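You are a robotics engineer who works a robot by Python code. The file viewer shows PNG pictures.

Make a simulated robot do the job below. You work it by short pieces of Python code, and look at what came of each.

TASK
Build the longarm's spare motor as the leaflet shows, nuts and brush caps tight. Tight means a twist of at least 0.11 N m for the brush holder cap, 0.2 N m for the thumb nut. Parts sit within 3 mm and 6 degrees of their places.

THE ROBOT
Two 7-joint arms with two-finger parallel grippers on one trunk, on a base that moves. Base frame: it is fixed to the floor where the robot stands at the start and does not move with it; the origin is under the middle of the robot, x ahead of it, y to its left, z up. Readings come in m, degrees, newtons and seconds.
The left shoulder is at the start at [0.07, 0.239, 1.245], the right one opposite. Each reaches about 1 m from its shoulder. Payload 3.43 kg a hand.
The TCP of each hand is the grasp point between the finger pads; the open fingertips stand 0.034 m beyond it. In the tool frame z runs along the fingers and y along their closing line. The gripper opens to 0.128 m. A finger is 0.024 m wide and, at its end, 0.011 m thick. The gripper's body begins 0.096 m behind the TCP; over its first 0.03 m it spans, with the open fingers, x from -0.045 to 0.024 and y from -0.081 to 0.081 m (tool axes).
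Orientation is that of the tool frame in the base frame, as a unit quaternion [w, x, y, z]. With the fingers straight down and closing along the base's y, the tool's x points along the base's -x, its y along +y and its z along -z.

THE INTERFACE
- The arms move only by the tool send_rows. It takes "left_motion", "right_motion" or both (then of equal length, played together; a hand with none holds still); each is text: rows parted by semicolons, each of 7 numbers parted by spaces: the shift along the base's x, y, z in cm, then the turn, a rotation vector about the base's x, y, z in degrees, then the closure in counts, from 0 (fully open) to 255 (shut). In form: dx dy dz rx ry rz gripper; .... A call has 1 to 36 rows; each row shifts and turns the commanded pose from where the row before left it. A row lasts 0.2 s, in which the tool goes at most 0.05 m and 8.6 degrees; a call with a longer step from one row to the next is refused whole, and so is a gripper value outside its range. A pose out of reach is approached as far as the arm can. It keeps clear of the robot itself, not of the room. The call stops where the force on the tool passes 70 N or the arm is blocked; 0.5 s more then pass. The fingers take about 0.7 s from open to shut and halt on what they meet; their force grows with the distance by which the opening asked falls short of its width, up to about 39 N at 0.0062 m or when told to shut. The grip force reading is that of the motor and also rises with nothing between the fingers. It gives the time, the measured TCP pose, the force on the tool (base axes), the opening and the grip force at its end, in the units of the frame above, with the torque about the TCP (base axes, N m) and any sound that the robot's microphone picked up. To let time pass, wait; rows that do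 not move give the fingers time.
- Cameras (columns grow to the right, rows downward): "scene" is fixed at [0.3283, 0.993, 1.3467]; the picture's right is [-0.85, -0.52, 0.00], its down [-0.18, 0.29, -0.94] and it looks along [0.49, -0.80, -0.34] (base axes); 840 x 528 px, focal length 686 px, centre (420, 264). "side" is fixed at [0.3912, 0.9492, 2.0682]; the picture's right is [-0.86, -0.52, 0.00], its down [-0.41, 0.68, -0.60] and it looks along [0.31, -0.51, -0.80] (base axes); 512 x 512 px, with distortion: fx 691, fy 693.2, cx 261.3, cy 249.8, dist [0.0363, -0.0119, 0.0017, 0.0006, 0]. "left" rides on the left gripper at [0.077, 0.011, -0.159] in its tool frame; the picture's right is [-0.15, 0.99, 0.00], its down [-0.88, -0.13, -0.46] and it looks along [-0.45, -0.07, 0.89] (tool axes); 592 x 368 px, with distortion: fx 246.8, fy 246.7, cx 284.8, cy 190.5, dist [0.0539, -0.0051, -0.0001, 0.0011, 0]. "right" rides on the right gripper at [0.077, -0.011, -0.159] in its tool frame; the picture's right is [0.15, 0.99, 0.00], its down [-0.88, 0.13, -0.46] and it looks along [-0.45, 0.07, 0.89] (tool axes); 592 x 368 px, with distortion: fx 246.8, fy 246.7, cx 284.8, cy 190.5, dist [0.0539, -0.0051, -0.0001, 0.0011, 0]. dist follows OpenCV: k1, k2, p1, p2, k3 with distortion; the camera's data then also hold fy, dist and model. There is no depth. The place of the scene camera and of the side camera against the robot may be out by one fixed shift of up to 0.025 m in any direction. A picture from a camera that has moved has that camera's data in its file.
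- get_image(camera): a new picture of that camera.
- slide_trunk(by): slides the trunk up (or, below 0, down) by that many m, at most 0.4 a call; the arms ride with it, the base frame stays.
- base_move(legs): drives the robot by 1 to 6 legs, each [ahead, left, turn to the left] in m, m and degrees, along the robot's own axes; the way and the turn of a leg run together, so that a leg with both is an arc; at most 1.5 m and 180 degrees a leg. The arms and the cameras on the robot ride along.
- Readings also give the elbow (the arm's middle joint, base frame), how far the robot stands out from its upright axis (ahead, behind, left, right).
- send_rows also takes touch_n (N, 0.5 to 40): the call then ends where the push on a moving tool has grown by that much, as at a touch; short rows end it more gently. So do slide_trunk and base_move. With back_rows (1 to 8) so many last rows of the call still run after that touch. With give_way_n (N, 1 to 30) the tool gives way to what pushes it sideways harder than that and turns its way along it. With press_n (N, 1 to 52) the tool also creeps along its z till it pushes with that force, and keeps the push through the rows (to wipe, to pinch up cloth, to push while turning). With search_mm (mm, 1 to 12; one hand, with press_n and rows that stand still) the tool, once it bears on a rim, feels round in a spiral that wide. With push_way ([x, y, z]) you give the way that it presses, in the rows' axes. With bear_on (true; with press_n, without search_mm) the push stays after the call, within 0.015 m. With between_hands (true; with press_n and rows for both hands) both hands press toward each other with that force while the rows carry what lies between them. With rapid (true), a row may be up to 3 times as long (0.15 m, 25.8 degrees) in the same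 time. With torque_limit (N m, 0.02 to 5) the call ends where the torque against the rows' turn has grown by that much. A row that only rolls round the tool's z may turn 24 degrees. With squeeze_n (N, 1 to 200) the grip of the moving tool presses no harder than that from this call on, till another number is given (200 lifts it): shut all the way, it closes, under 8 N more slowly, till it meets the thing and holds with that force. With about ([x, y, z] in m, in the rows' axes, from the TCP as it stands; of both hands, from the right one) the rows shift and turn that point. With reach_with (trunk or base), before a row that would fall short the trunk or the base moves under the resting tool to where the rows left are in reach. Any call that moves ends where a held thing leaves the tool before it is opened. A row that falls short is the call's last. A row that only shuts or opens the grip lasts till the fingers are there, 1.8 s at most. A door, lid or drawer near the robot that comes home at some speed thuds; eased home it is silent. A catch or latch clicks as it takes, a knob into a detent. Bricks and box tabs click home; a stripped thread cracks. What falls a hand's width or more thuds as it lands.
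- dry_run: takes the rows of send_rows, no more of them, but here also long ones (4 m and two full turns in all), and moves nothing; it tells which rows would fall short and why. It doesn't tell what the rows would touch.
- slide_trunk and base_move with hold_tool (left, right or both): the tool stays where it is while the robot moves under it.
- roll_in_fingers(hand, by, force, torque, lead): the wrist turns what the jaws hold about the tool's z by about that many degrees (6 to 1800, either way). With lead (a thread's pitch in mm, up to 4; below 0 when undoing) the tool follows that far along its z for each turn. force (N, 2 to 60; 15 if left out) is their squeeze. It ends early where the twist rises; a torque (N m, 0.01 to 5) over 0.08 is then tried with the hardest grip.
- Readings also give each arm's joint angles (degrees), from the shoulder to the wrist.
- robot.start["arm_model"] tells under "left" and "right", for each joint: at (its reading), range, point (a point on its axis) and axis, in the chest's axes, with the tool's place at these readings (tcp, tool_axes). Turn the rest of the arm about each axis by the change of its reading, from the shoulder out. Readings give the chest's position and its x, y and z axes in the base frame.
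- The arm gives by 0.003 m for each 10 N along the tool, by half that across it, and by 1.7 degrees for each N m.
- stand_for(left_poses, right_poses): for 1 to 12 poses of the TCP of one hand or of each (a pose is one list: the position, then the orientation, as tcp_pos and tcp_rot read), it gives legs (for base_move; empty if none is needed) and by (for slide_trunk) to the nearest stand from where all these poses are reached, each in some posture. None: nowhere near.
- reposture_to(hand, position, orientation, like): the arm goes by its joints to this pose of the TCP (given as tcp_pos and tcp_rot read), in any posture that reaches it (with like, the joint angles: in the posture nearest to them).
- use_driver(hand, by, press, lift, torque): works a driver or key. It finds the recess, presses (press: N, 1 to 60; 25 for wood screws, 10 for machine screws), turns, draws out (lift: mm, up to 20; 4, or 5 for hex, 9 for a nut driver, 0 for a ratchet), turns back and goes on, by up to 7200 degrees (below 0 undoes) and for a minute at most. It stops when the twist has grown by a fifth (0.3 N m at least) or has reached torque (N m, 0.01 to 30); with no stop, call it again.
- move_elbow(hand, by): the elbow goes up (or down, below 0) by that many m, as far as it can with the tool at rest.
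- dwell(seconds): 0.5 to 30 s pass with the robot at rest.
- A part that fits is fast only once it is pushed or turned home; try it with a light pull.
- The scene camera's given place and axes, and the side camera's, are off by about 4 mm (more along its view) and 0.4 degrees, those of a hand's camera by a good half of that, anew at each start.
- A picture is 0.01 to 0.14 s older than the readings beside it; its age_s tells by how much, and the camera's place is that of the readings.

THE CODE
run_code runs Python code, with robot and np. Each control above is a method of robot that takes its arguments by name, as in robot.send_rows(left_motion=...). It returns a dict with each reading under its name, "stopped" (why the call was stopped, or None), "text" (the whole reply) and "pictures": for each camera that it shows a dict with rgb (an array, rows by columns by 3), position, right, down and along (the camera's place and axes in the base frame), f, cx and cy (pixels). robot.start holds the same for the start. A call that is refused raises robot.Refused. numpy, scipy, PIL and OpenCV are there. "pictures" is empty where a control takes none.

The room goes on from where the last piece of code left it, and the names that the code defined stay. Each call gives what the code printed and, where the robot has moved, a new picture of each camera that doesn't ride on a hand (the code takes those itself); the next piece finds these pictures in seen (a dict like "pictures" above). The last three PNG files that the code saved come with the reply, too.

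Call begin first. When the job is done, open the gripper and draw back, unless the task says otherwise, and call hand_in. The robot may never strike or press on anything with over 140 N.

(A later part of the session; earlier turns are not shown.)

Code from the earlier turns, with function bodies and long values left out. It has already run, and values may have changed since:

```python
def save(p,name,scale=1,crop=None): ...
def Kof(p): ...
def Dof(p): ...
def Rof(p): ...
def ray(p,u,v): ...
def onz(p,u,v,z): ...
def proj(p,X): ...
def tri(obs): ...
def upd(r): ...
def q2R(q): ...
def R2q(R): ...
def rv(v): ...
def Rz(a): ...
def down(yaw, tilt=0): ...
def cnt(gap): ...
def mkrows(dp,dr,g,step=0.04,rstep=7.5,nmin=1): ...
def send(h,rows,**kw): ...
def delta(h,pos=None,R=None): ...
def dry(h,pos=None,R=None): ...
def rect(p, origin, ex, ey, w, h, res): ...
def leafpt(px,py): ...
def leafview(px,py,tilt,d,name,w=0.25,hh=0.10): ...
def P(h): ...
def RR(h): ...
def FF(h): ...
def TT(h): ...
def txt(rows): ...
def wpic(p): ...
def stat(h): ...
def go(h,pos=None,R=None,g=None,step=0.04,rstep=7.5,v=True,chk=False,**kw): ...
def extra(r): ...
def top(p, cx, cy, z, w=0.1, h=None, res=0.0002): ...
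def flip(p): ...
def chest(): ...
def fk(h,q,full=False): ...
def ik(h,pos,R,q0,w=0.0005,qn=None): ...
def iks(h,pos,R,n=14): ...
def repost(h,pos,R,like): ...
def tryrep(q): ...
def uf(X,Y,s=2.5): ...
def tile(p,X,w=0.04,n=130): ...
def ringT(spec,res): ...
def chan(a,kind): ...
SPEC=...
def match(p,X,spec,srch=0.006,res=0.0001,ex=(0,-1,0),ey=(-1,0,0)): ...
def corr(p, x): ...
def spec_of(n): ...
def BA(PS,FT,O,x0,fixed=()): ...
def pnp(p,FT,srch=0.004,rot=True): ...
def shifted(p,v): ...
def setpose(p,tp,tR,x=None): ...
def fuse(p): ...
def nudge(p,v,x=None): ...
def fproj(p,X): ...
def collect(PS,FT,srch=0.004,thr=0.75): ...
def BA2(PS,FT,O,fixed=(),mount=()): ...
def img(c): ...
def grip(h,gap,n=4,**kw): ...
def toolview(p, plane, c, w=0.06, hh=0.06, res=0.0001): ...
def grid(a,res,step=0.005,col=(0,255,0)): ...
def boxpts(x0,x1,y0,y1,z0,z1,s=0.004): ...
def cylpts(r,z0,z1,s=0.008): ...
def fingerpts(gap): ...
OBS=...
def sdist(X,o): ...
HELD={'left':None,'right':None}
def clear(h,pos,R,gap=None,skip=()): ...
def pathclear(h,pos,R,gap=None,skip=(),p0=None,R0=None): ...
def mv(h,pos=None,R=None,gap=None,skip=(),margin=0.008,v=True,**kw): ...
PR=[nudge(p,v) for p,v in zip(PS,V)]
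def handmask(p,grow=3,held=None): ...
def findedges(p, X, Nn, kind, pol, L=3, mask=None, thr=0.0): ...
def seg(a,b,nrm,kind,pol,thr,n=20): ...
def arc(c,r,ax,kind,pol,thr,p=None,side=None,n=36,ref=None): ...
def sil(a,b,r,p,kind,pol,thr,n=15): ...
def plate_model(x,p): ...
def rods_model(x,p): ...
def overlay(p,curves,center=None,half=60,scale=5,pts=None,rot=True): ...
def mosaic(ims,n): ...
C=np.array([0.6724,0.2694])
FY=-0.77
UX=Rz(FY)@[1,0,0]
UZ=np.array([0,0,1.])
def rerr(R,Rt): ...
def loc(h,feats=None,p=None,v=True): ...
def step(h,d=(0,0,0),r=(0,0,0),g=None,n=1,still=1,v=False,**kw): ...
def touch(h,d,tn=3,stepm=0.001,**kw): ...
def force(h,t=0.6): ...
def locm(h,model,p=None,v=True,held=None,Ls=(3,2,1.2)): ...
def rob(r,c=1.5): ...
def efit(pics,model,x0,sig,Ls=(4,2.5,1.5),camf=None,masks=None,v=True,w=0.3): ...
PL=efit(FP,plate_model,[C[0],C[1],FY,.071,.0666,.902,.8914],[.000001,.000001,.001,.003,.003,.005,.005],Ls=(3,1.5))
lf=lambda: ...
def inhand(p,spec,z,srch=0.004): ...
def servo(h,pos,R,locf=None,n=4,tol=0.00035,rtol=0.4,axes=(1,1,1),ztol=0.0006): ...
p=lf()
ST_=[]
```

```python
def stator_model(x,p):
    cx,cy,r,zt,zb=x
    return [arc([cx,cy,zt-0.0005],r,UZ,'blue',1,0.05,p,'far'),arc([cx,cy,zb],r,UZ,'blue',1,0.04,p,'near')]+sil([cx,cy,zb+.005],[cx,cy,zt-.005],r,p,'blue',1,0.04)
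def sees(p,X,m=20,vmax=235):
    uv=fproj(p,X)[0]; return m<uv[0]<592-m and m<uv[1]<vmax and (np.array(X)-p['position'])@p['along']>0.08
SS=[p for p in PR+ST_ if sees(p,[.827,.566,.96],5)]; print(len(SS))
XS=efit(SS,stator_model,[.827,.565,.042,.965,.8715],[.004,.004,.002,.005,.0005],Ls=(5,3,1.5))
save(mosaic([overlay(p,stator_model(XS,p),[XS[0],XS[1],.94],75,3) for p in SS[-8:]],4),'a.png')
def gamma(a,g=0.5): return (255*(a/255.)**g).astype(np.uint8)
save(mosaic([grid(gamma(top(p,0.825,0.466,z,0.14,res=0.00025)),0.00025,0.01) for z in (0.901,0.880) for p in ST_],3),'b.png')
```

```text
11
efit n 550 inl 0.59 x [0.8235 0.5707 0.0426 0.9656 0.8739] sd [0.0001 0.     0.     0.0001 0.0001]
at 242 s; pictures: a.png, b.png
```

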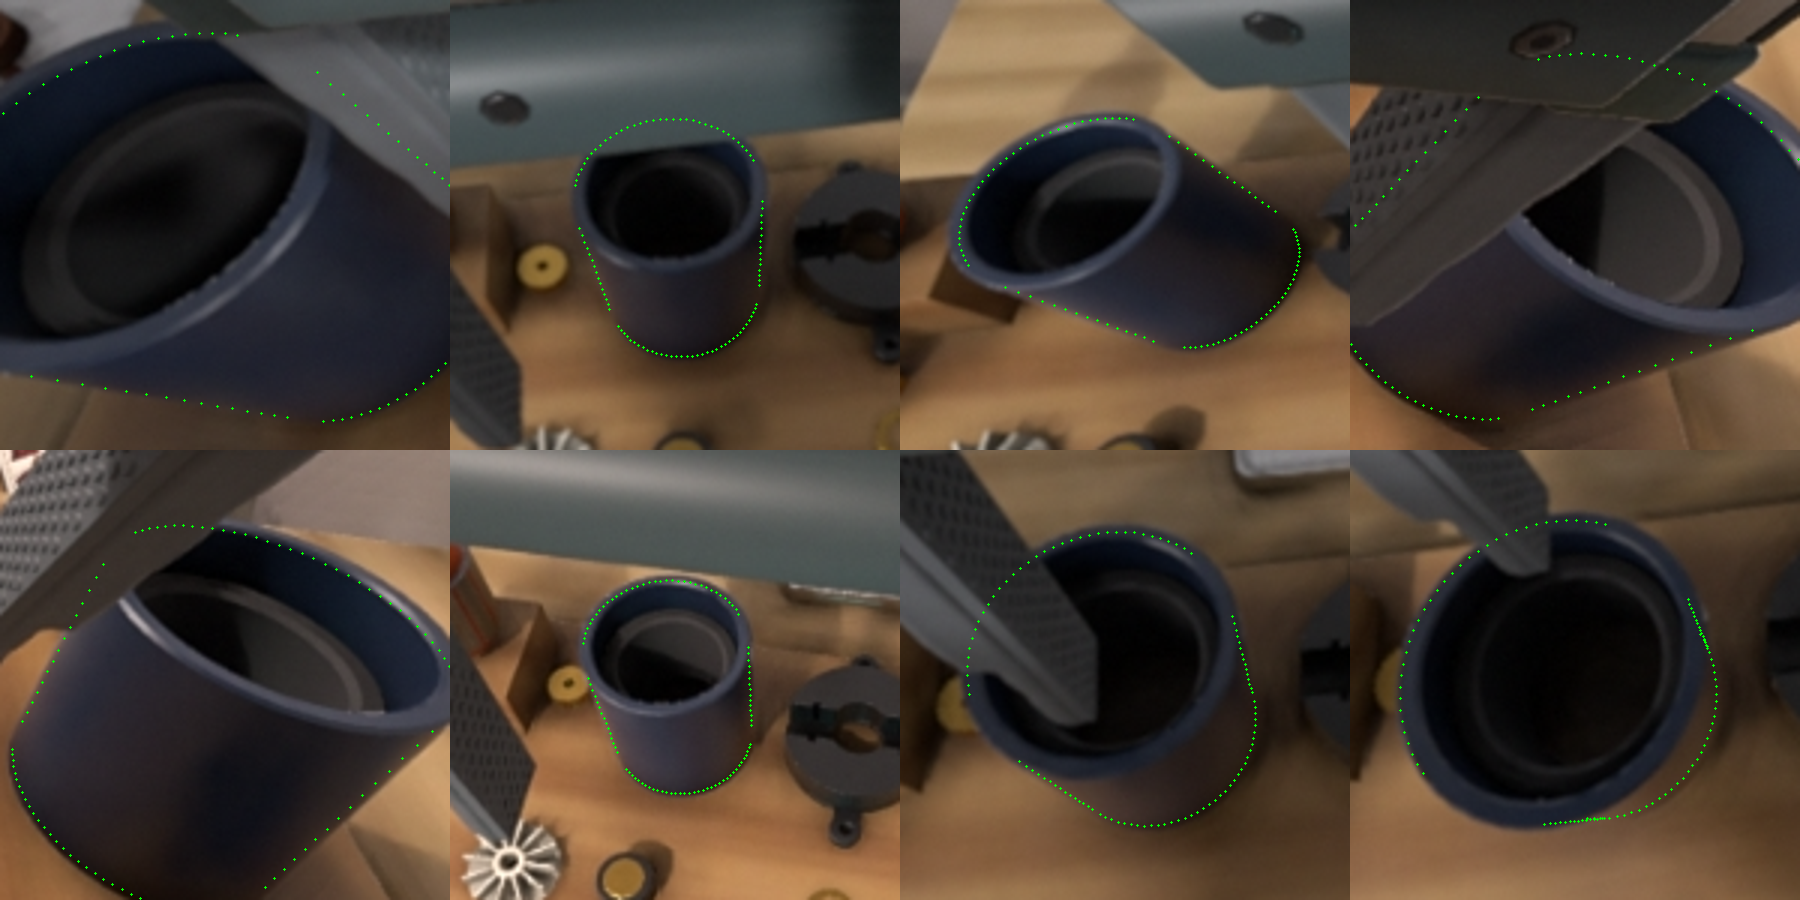

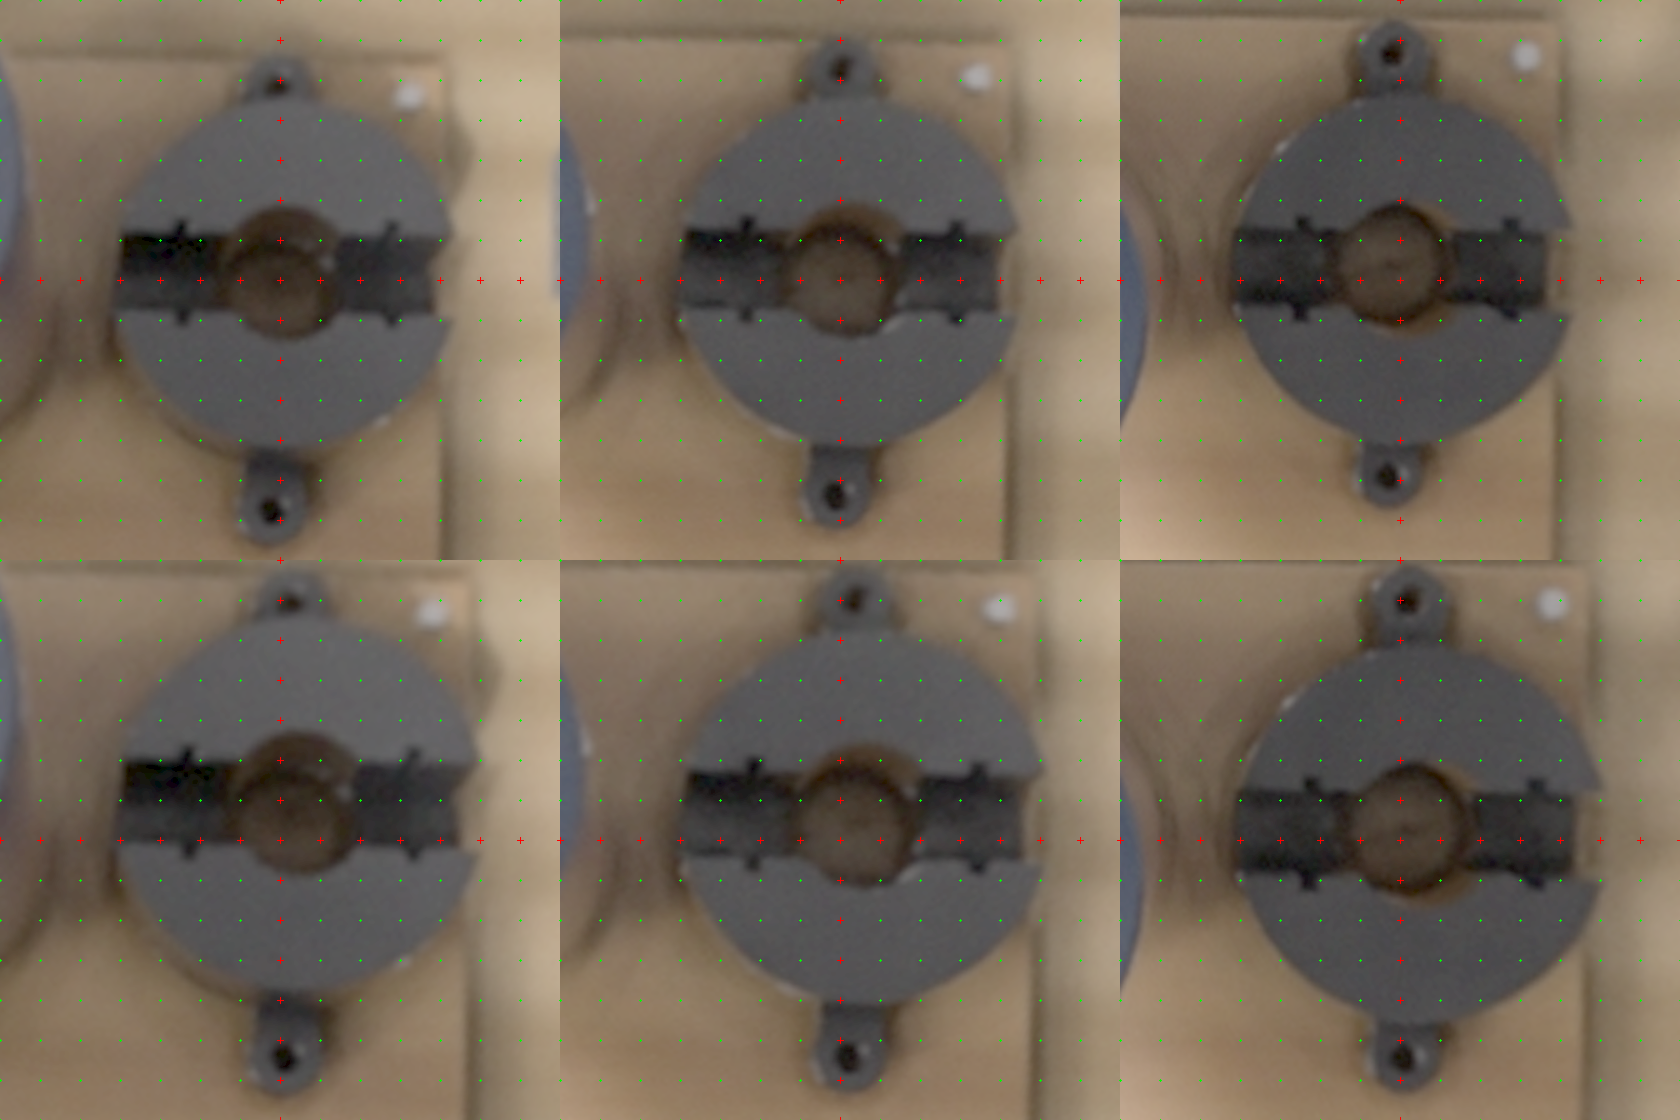

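```python
def stator_model(x,p):
    cx,cy,r,zt,zb=x
    return [arc([cx,cy,zt-0.0005],r-0.0003,UZ,'rgb',0,0.1,p,'far'),arc([cx,cy,zb],r,UZ,'rgb',0,0.1,p,'near')]+sil([cx,cy,zb+.005],[cx,cy,zt-.005],r,p,'rgb',0,0.1)
XS=efit(SS,stator_model,[.8235,.570,.043,.970,.8715],[.004,.004,.002,.005,.0005],Ls=(3,2,1.5))
save(mosaic([overlay(p,stator_model(XS,p),[XS[0],XS[1],.94],75,3) for p in SS[-8:]],4),'a.png')
def side(p,X,w=0.08,hh=0.22,res=0.00025):
    d=np.array(X)-p['position']; d[2]=0; d/=np.linalg.norm(d); ex=np.cross(d,UZ)
    return rect(p,np.array(X)-ex*w/2+UZ*hh/2,ex,-UZ,w+res*.01,hh+res*.01,res)
mv('left',[0.76,0.50,1.12],down(0),v=False); RS=[]
for pos,yaw,tl in[([0.76,0.68,1.12],0,35),([0.84,0.62,1.12],60,30),([0.845,0.70,1.14],0,0)]:
    mv('left',pos,down(yaw,tl),v=False); RS.append(loc('left'))
save(mosaic([grid(side(p,[0.843,0.702,0.98]),0.00025,0.01) for p in RS+ST_[:2]],5),'b.png')
```

```text
efit n 679 inl 0.79 x [0.8228 0.5697 0.0435 0.9704 0.8735] sd [0.     0.     0.     0.0001 0.0001]
no landmarks
no landmarks
loc ['cap1', 'fan'] corr [-0.2  0.2  0. ] tp [0.8451 0.6996 1.1417] res 0.05
at 251 s; pictures: scene, side, a.png, b.png
```

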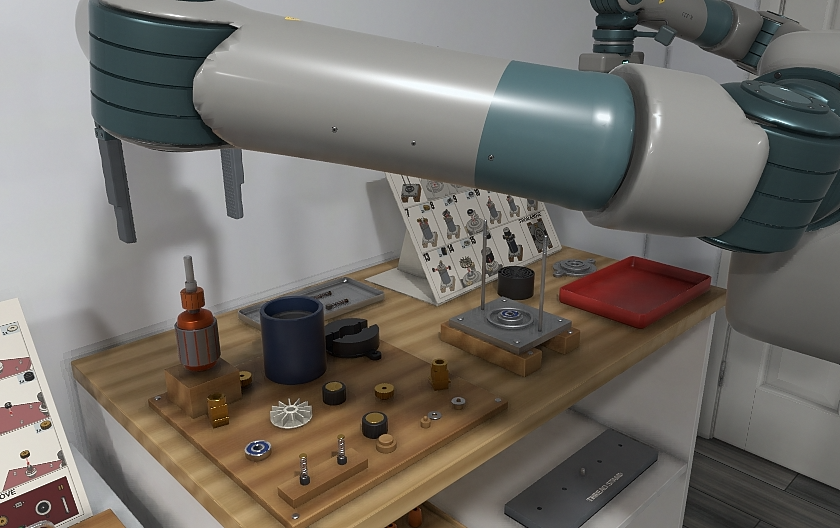

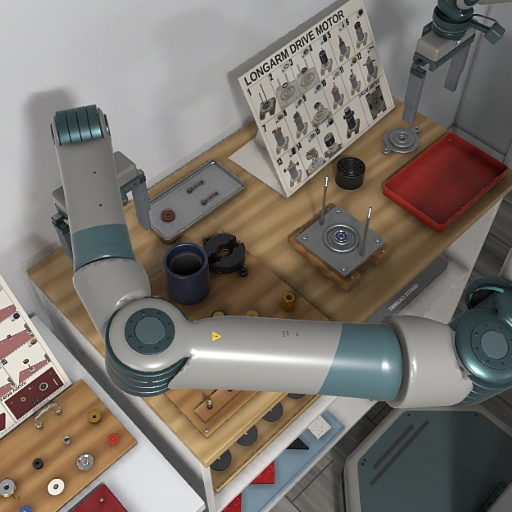

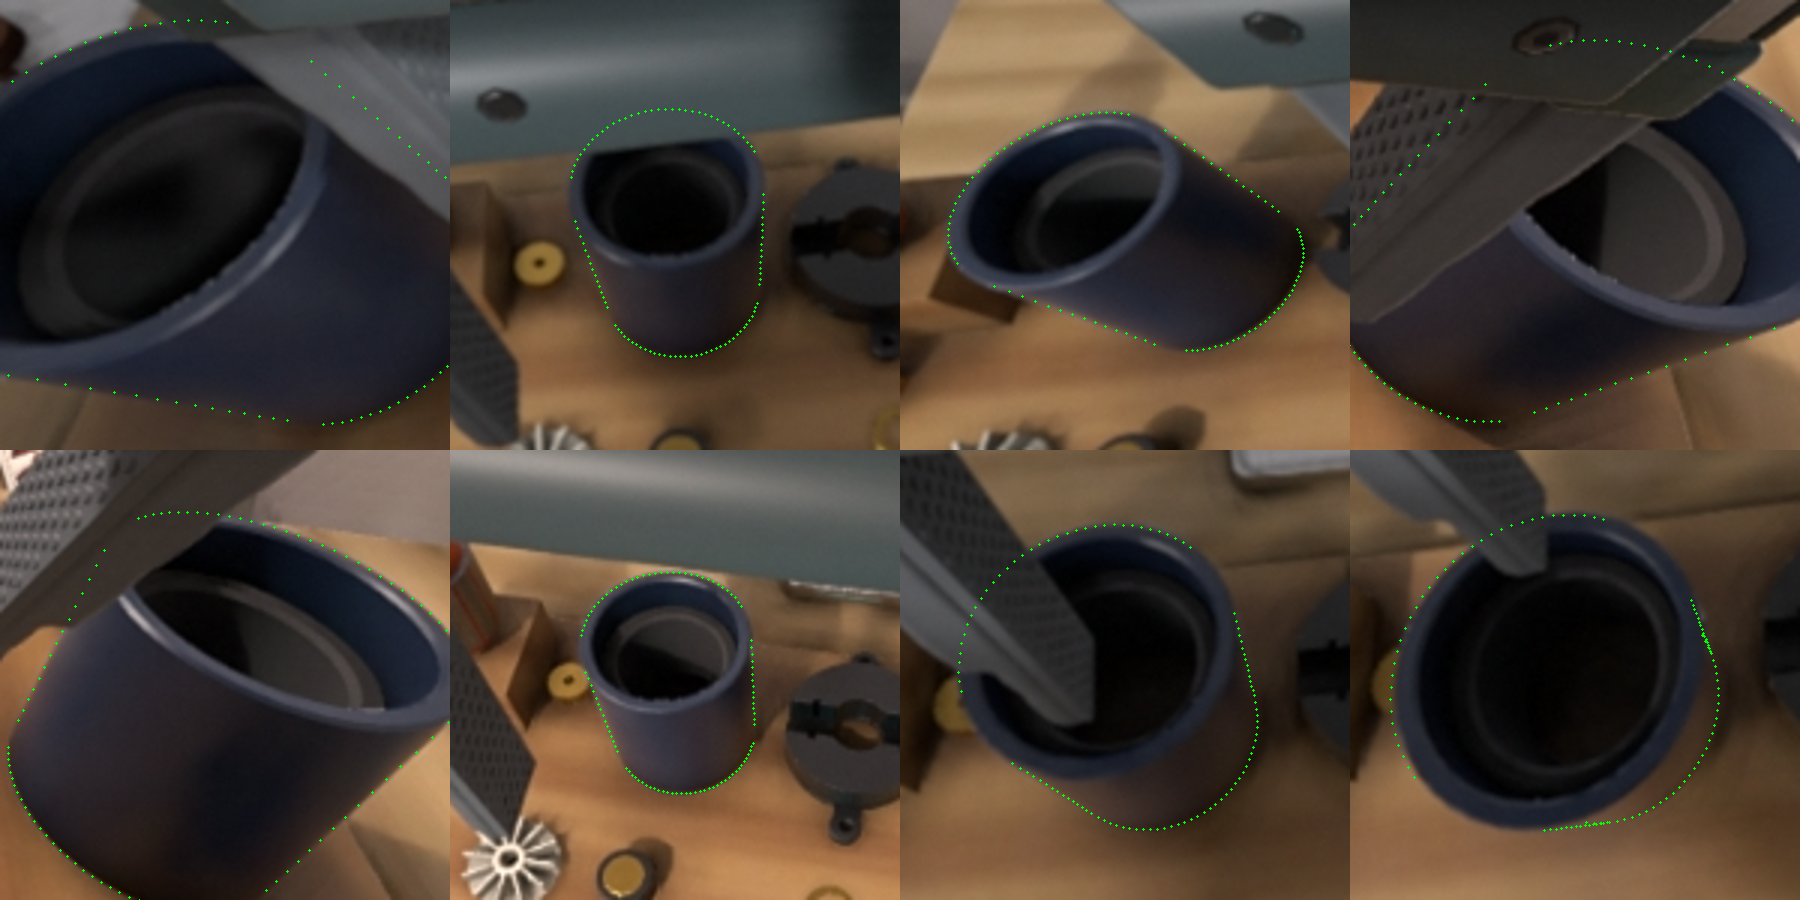

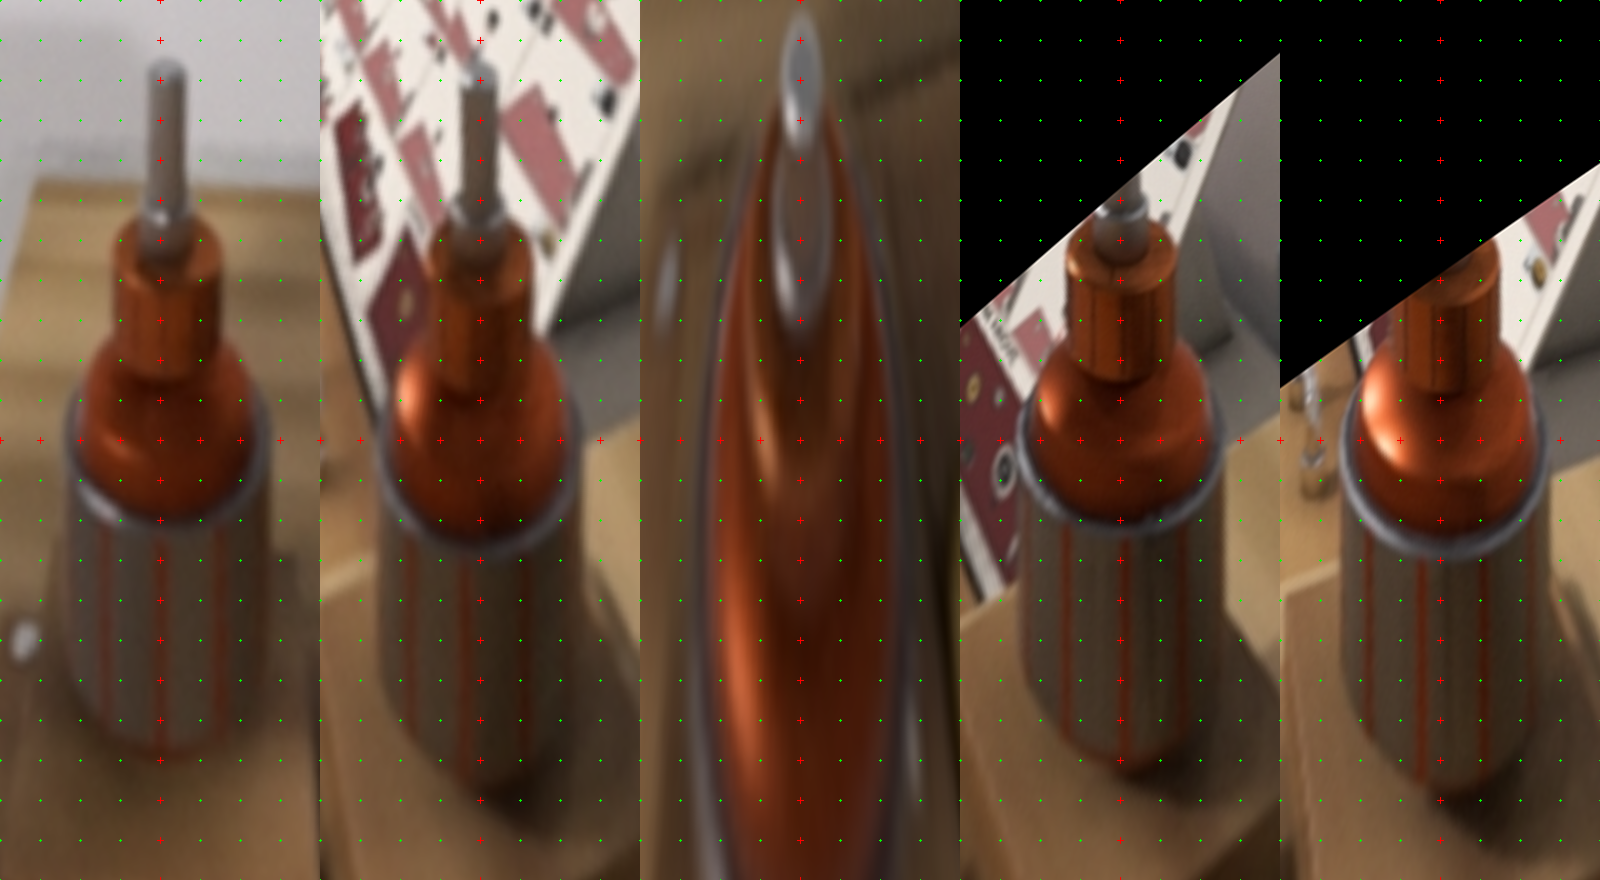

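```python
OBS['stator']=('c',XS[0],XS[1],0.0435,0.971); OBS['rotor']=('c',0.8435,0.7015,0.026,0.995); OBS['shaft']=('c',0.8435,0.7015,0.014,1.073); OBS['carrier']=('c',0.827,0.4652,0.044,0.903)
mv('left',[XS[0],XS[1],1.14],down(0),v=False); mv('left',[XS[0],XS[1],1.02],down(0),gap=0.108,v=False)
mv('left',[XS[0],XS[1],0.968],down(0),margin=0.005,v=False)
sm=lambda q:stator_model(XS,q)
p=servo('left',[XS[0],XS[1],0.968],down(0),lambda:locm('left',sm,v=False),rtol=0.3)
f0=force('left')
grip('left',0,n=6,squeeze_n=200); stat('left'); pg=locm('left',sm)
step('left',[0,0,0.02],n=5,v=True); print(force('left'))
p=img('left'); save(flip(p),'a.png',2)
```

```text
servo 0 err mm [-2.72 -0.21  0.56] deg [ 0.24 -0.02 -0.03]
 servo 2 err mm [ 0.2  -0.19  0.02] deg [ 0.2  -0.03 -0.01]
left t 258.5 pos [0.8223 0.5689 0.9682] z [ 0.    -0.002 -1.   ] y [ 0.     1.    -0.002] F [ 0.3 -0.   0.6] T [0.37 0.13 0.07] gap 0.0877 gf 39.3 stop None
locm corr [ 0.7 -0.2 -0.8] [-0.01 -0.   -0.  ] tp [0.8225 0.5696 0.9681]
left t 260.6 pos [0.8228 0.5705 0.9891] z [-0.002 -0.002 -1.   ] y [ 0.     1.    -0.002] F [  0.2  -0.5 -14.5] T [-0.01  0.05  0.02] gap 0.0877 gf 39.0 stop None
(array([  0.9942,  -0.2674, -14.9   ]), array([0.0073, 0.0121, 0.02  ]))
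at 261 s; pictures: scene, side, a.png
```

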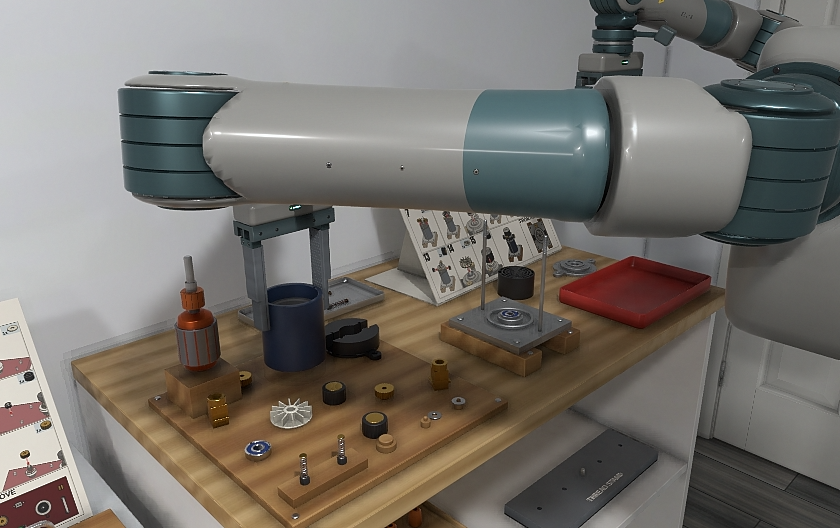

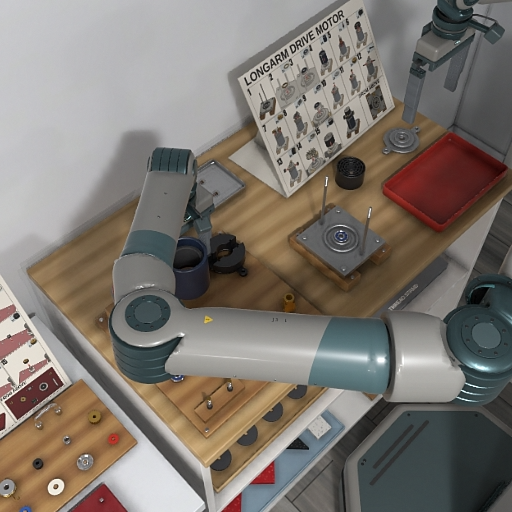

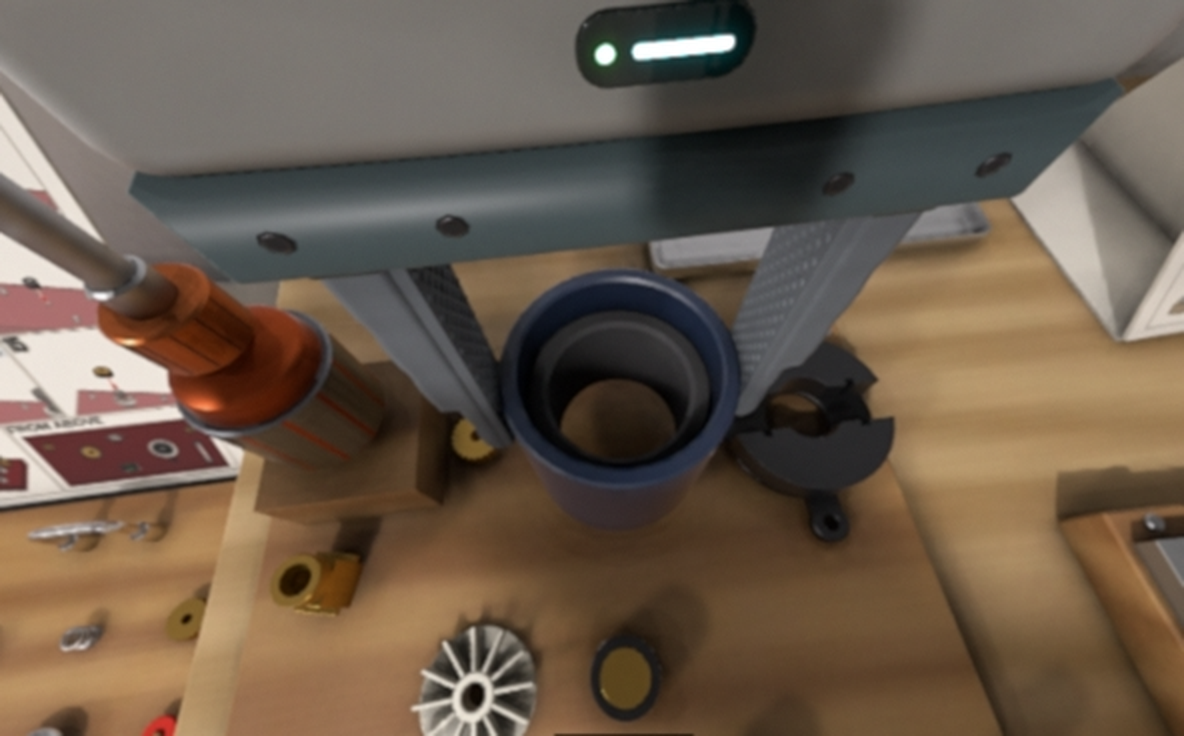

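```python
def held_stator(x,p):
    t,R=p['tp'],p['tR']; a=t+R@[x[0],x[1],x[2]]; b=t+R@[x[3],x[4],x[2]+0.099]; ax=b-a; r=x[5]
    return [arc(a,r-0.0003,ax,'rgb',0,0.1,p,'far'),arc(b-ax*0.02,r,ax,'rgb',0,0.08,p,'near')]+sil(a+ax*.3,b-ax*.05,r,p,'rgb',0,0.08)
hs=efit([p],held_stator,[0,0,-0.0024,0,0,0.0435],[.001,.001,.0007,.0015,.001,.0003],Ls=(3,2,1.5))
save(overlay(p,held_stator(hs,p),p['tp']+p['tR'][:,2]*.03,80,5),'a.png')
OBS.pop('stator'); HELD['left']=cylpts(0.044,-0.003,0.0965)
mv('left',[0.823,0.57,1.045],down(0),v=False,skip=('board',)); mv('left',[C[0],0.42,1.045],down(FY),step=0.025,v=False)
mv('left',[C[0],C[1],1.04],down(FY),step=0.02,margin=0.005); mv('left',[C[0],C[1],1.015],down(FY),step=0.01,margin=0.005)
HB=[(-.045,.045,-.045,.045,-.003,.0965)]
p=locm('left',lambda q:plate_model(PL,q),held=HB)
save(overlay(p,plate_model(PL,p)+held_stator(hs,p),[*C,0.93],120,4),'b.png')
```

```text
efit n 85 inl 0.94 x [ 0.0006  0.0002 -0.0023 -0.0009  0.0002  0.0435] sd [0.0003 0.0001 0.0005 0.0002 0.0001 0.0001]
left t 267.7 pos [0.6727 0.2679 1.0401] z [ 0.002  0.002 -1.   ] y [0.016 1.    0.002] F [ -0.9   0.2 -15.3] T [0.   0.   0.01] gap 0.0877 gf 38.4 stop None
left t 268.7 pos [0.6717 0.2681 1.0163] z [ 0.002  0.002 -1.   ] y [0.016 1.    0.002] F [ -0.    0.2 -15.6] T [-0.03 -0.01 -0.01] gap 0.0877 gf 38.4 stop None
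locm corr [ 0.4  1.3 -1.2] [ 0.05 -0.03 -0.03] tp [0.6723 0.2701 1.0142]
at 269 s; pictures: scene, side, a.png, b.png
```

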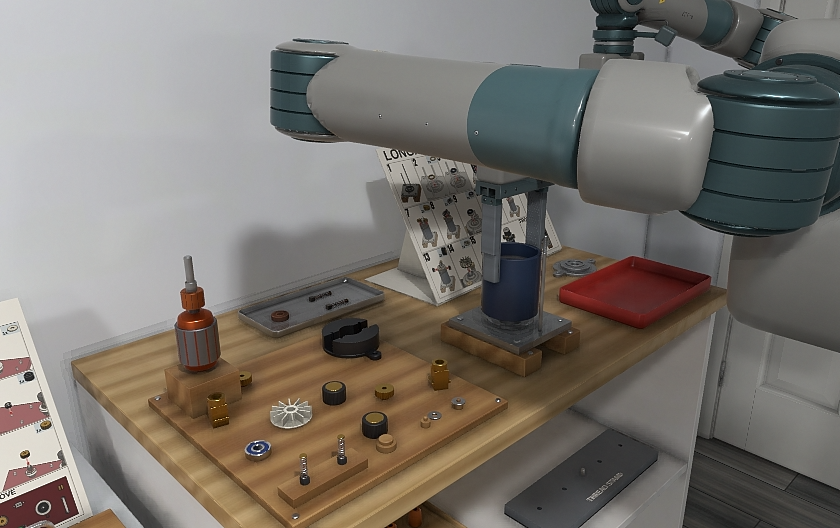

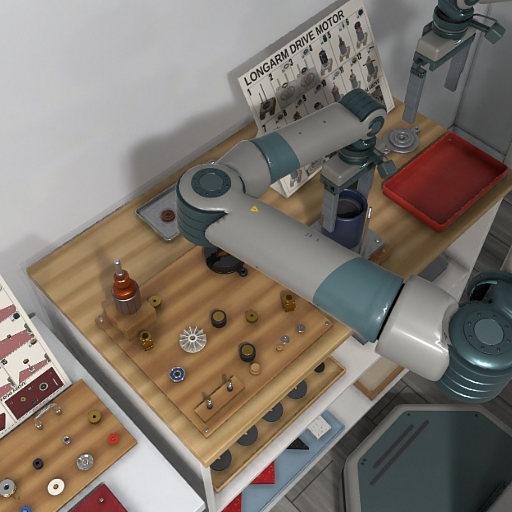

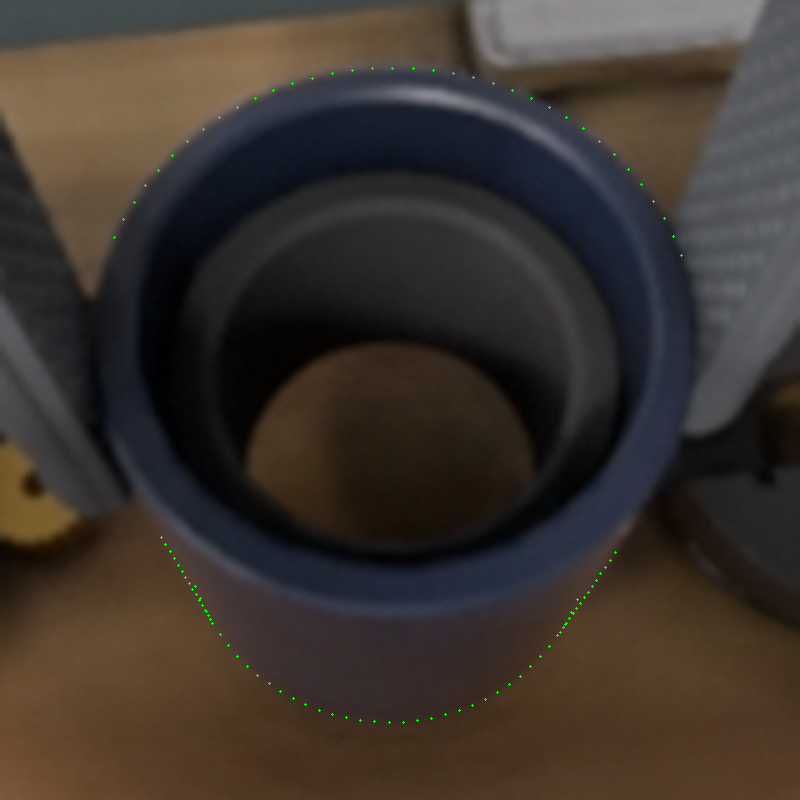

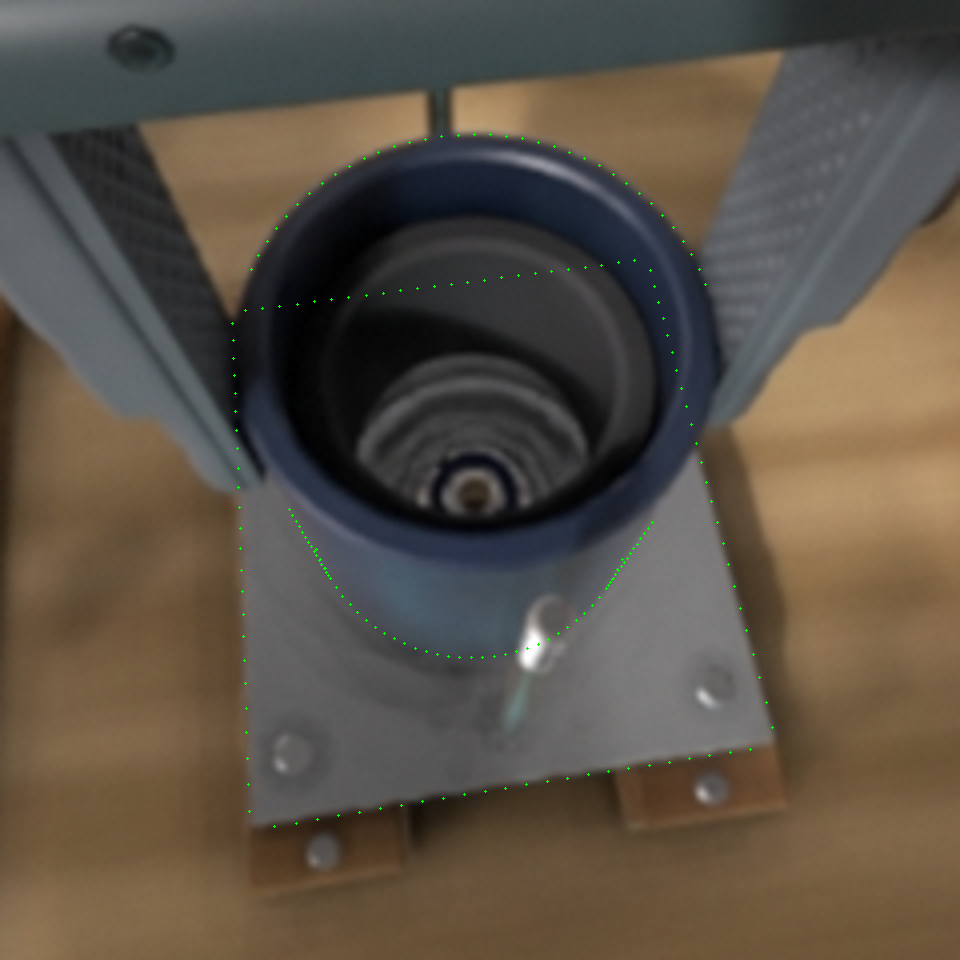

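```python
lfs=lambda: locm('left',lambda q:plate_model(PL,q),held=HB,v=False)
p=servo('left',[C[0],C[1]-0.0002,1.007],down(FY),lfs,n=6,tol=0.0003,rtol=0.3)
touch('left',[0,0,-0.012],6,0.0006)
p=lfs(); print(p['tp'],p['tp0'],force('left'))
save(overlay(p,plate_model(PL,p)+held_stator(hs,p),[*C,0.93],120,4),'b.png')
```

```text
servo 0 err mm [ 0.09 -0.84 -7.19] deg [-0.2   0.09  0.13]
 servo 6 err mm [ 0.36 -0.14 -0.03] deg [ 0.25 -0.03  0.3 ]
   >> stopped in row 21 (left hand): the force on the tool changed by as much as was asked; the commanded pose now lies on the row's line, as far along as the tool got
left t 278.0 pos [0.6712 0.2687 0.999 ] z [ 0.    -0.004 -1.   ] y [ 0.019  1.    -0.004] F [ -0.6  -1.3 -10.9] T [ 0.06  0.   -0.02] gap 0.0877 gf 39.1 stop stopped in row 21 (left hand): the force on the tool changed by as much as was asked; the commanded pose now lies on the row's line, as far along as the tool got
[0.672  0.2699 0.9976] [0.6712 0.2693 0.9986] (array([ -0.122 ,  -1.1641, -12.5   ]), array([0.0388, 0.0097, 0.01  ]))
at 279 s; pictures: scene, side, b.png
```

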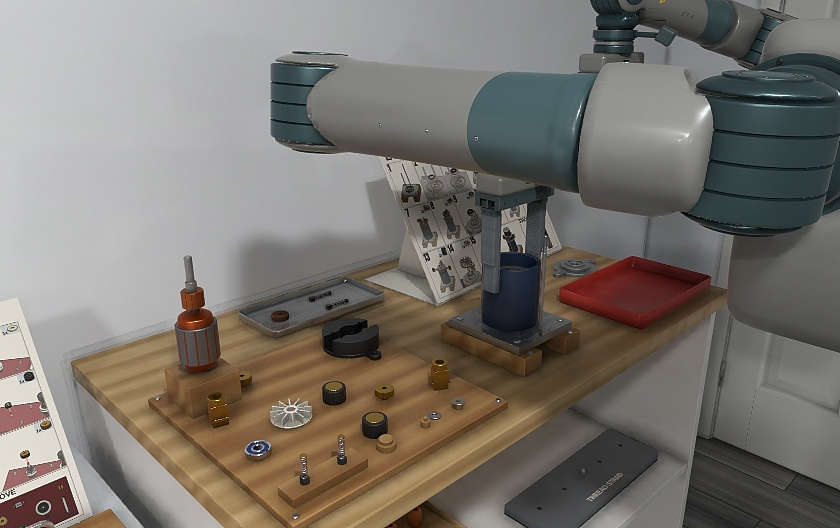

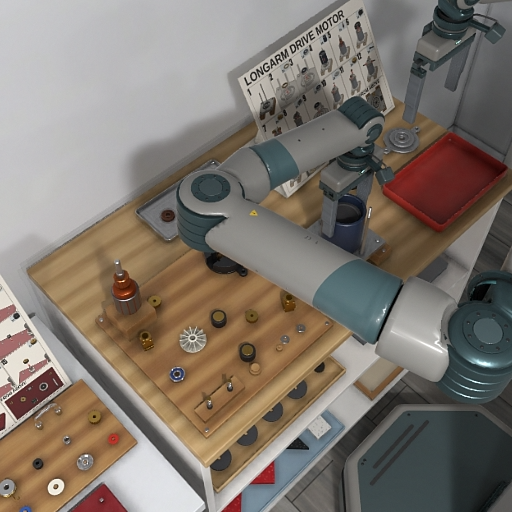

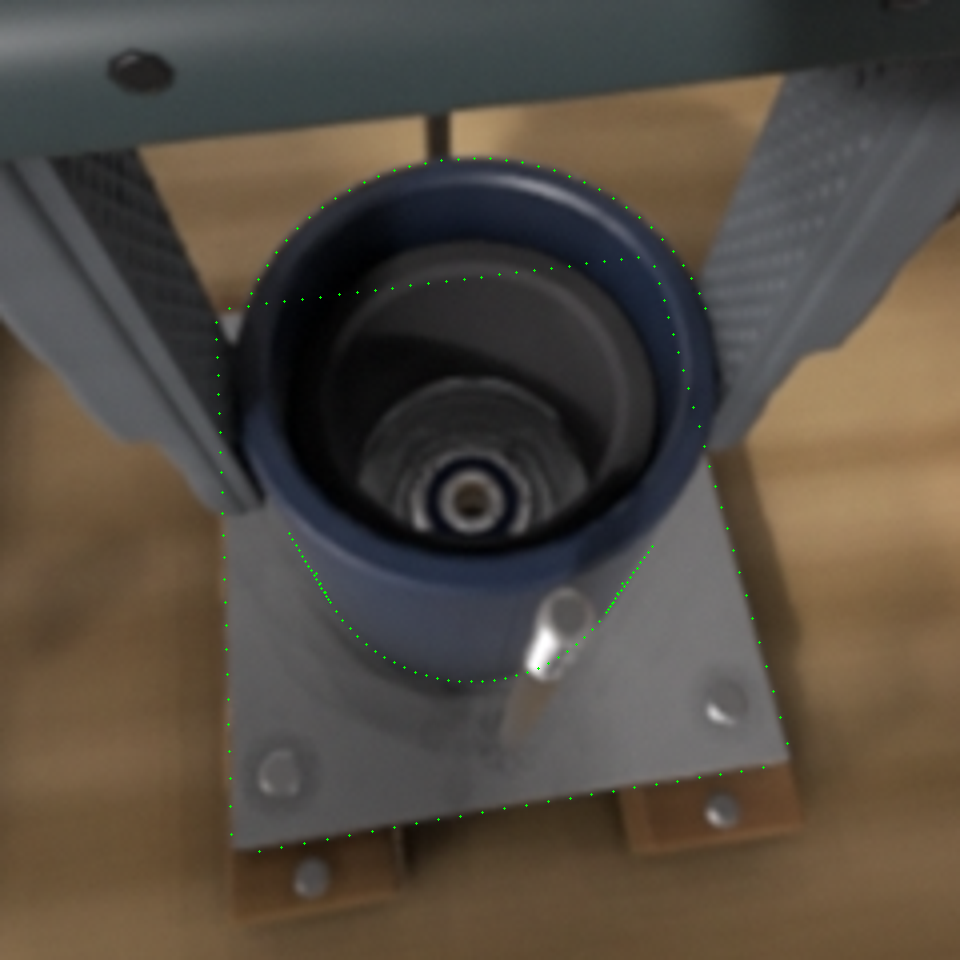

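```python
step('left',[0,0,-0.0045],n=5,still=2,v=True); print(lfs()['tp'])
grip('left',0.108,n=4); HELD['left']=None; stat('left')
step('left',[0,0,0.08],n=5,v=True); OBS['stator']=('c',C[0],C[1],0.044,1.003)
SV=[]
for pos,yaw in[([C[0],C[1],1.10],0),([C[0]+0.07,C[1]-0.01,1.10],0),([C[0],C[1]+0.02,1.10],-90)]:
    mv('left',pos,down(yaw),gap=0.128,v=False); SV.append(img('left'))
XS2=efit(SV,stator_model,[C[0],C[1],.0435,1.0015,.904],[.002,.002,.0003,.003,.001],Ls=(3,2,1.5))
save(mosaic([overlay(p,stator_model(XS2,p)[:1],[*C,.98],70,4) for p in SV],3),'a.png')
for p in SV: print(match(p,np.array([*C,0.912]),SPEC['brg']))
```

```text
left t 280.1 pos [0.6712 0.2681 0.9989] z [ 0.002 -0.002 -1.   ] y [ 0.019  1.    -0.002] F [-0.2  1.4 -0.5] T [0.22 0.03 0.04] gap 0.0877 gf 39.0 stop None
[0.6723 0.2692 0.9975]
left t 282.9 pos [0.671  0.2688 0.9993] z [ 0.    -0.004 -1.   ] y [ 0.019  1.    -0.004] F [0.4 0.3 0.6] T [-0.03 -0.02  0.02] gap 0.1076 gf 0.1 stop None
left t 284.4 pos [0.672  0.2674 1.0742] z [ 0.    -0.004 -1.   ] y [ 0.019  1.    -0.004] F [-1.   0.6  0. ] T [ 0.    0.02 -0.02] gap 0.1076 gf 0.0 stop None
efit n 199 inl 0.72 x [0.6733 0.2684 0.044  0.9995 0.9072] sd [0.0001 0.0001 0.0001 0.0002 0.0007]
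(array([0.6726, 0.2689, 0.912 ]), 0.757973849773407)
(array([0.6732, 0.2681, 0.912 ]), 0.7683621048927307)
(array([0.6727, 0.2683, 0.912 ]), 0.5440895557403564)
at 290 s; pictures: scene, side, a.png
```

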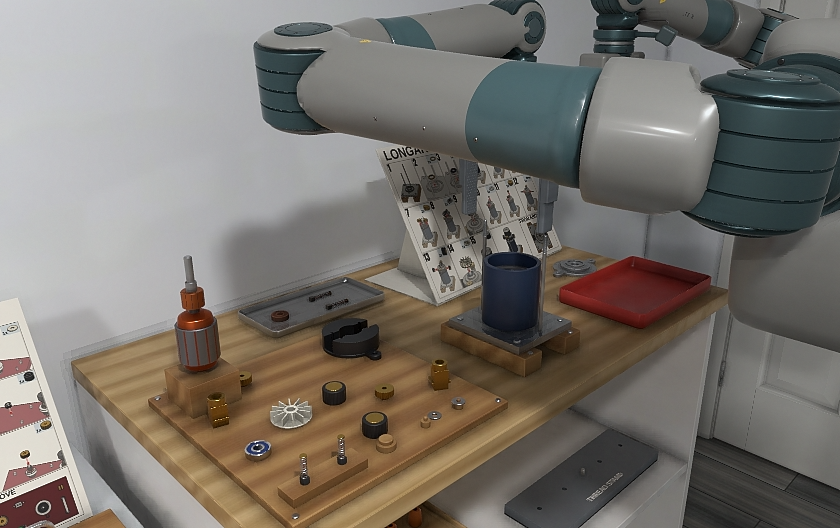

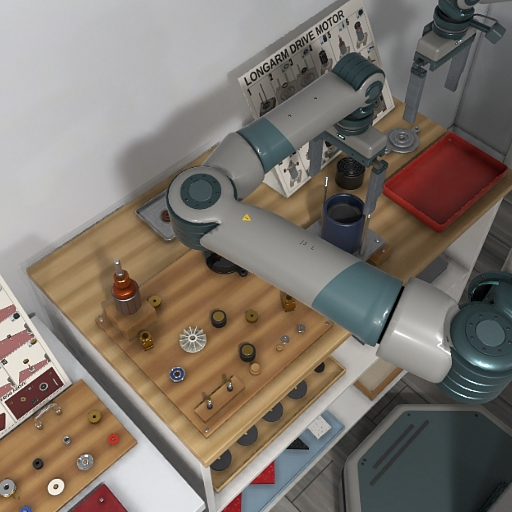

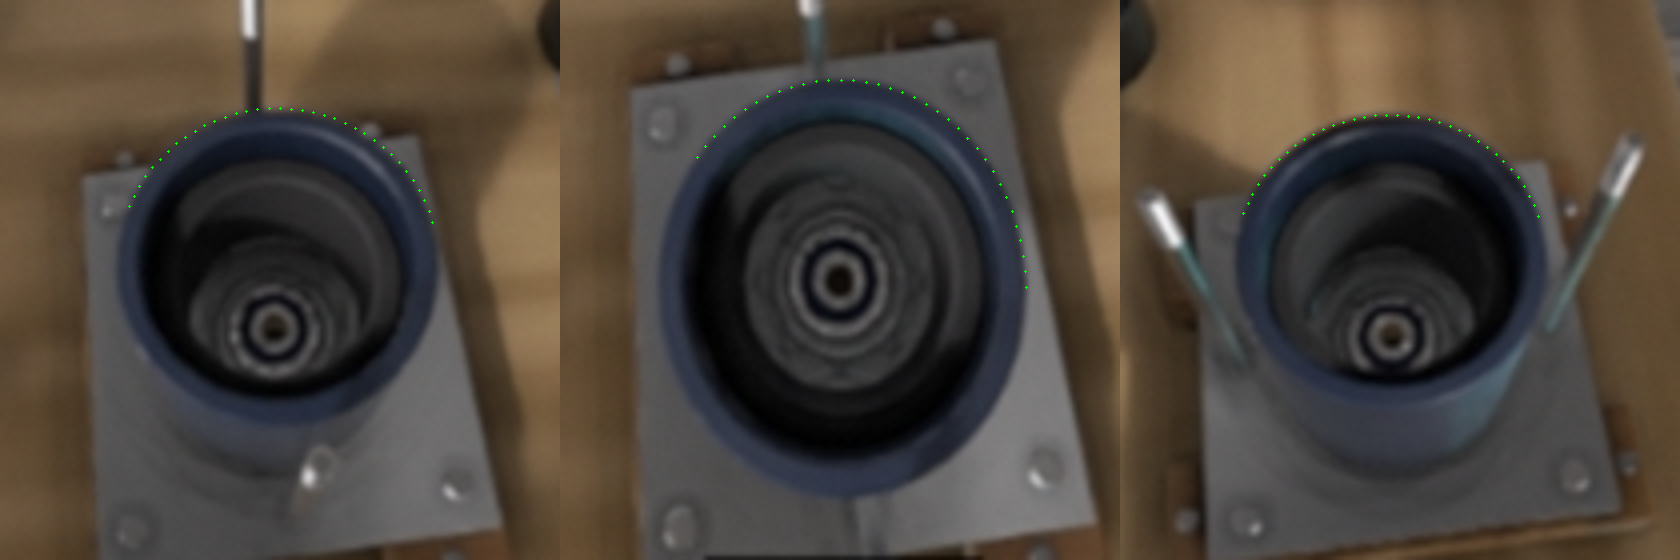

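```python
C=np.array([0.6727,0.2686]); PL[:2]=C; PL[5:7]+=0.001
ROD={1:C+0.057*UX[:2],2:C-0.057*UX[:2]}
for i in(1,2): OBS['rod%d'%i]=('c',*ROD[i],0.003,1.052)
OBS['stator']=('c',C[0],C[1],0.044,1.003)
def rotor_model(x,p):
    ax=lambda z: np.array([x[0]+x[2]*(z-1.0),x[1]+x[3]*(z-1.0),z])
    return sil(ax(1.045),ax(1.068),x[4],p,'rgb',0,0.1,10)+sil(ax(1.007),ax(1.024),x[5],p,'rgb',0,0.1,10)+sil(ax(.928),ax(.975),x[6],p,'rgb',0,0.08,15)
XR=efit(RS+ST_[:2],rotor_model,[.8435,.7015,0,0,.0048,.0137,.0255],[.002,.002,.01,.01,.0005,.0005,.0005],Ls=(3,2,1.5))
mv('left',[0.70,0.45,1.14],down(0),gap=0.045,v=False); mv('left',[XR[0],XR[1],1.14],down(0),v=False)
mv('left',[XR[0],XR[1],1.112],down(0),v=False,margin=0.003)
p=loc('left'); SPEC['shaft']=('lum',[(0,.0042,1),(.0042,.008,0)])
save(np.hstack([grid(top(p,XR[0],XR[1],z,0.06,res=0.0001),0.0001) for z in(1.0715,1.026,0.979)]),'a.png')
```

```text
efit n 254 inl 0.65 x [ 0.8425  0.7003 -0.0058  0.0007  0.0047  0.0133  0.0251] sd [0.     0.     0.001  0.0011 0.0001 0.     0.    ]
loc ['cap1', 'fan'] corr [-0.8  0.3  0.1] tp [0.8432 0.7    1.1116] res 0.1
at 296 s; pictures: scene, side, a.png
```

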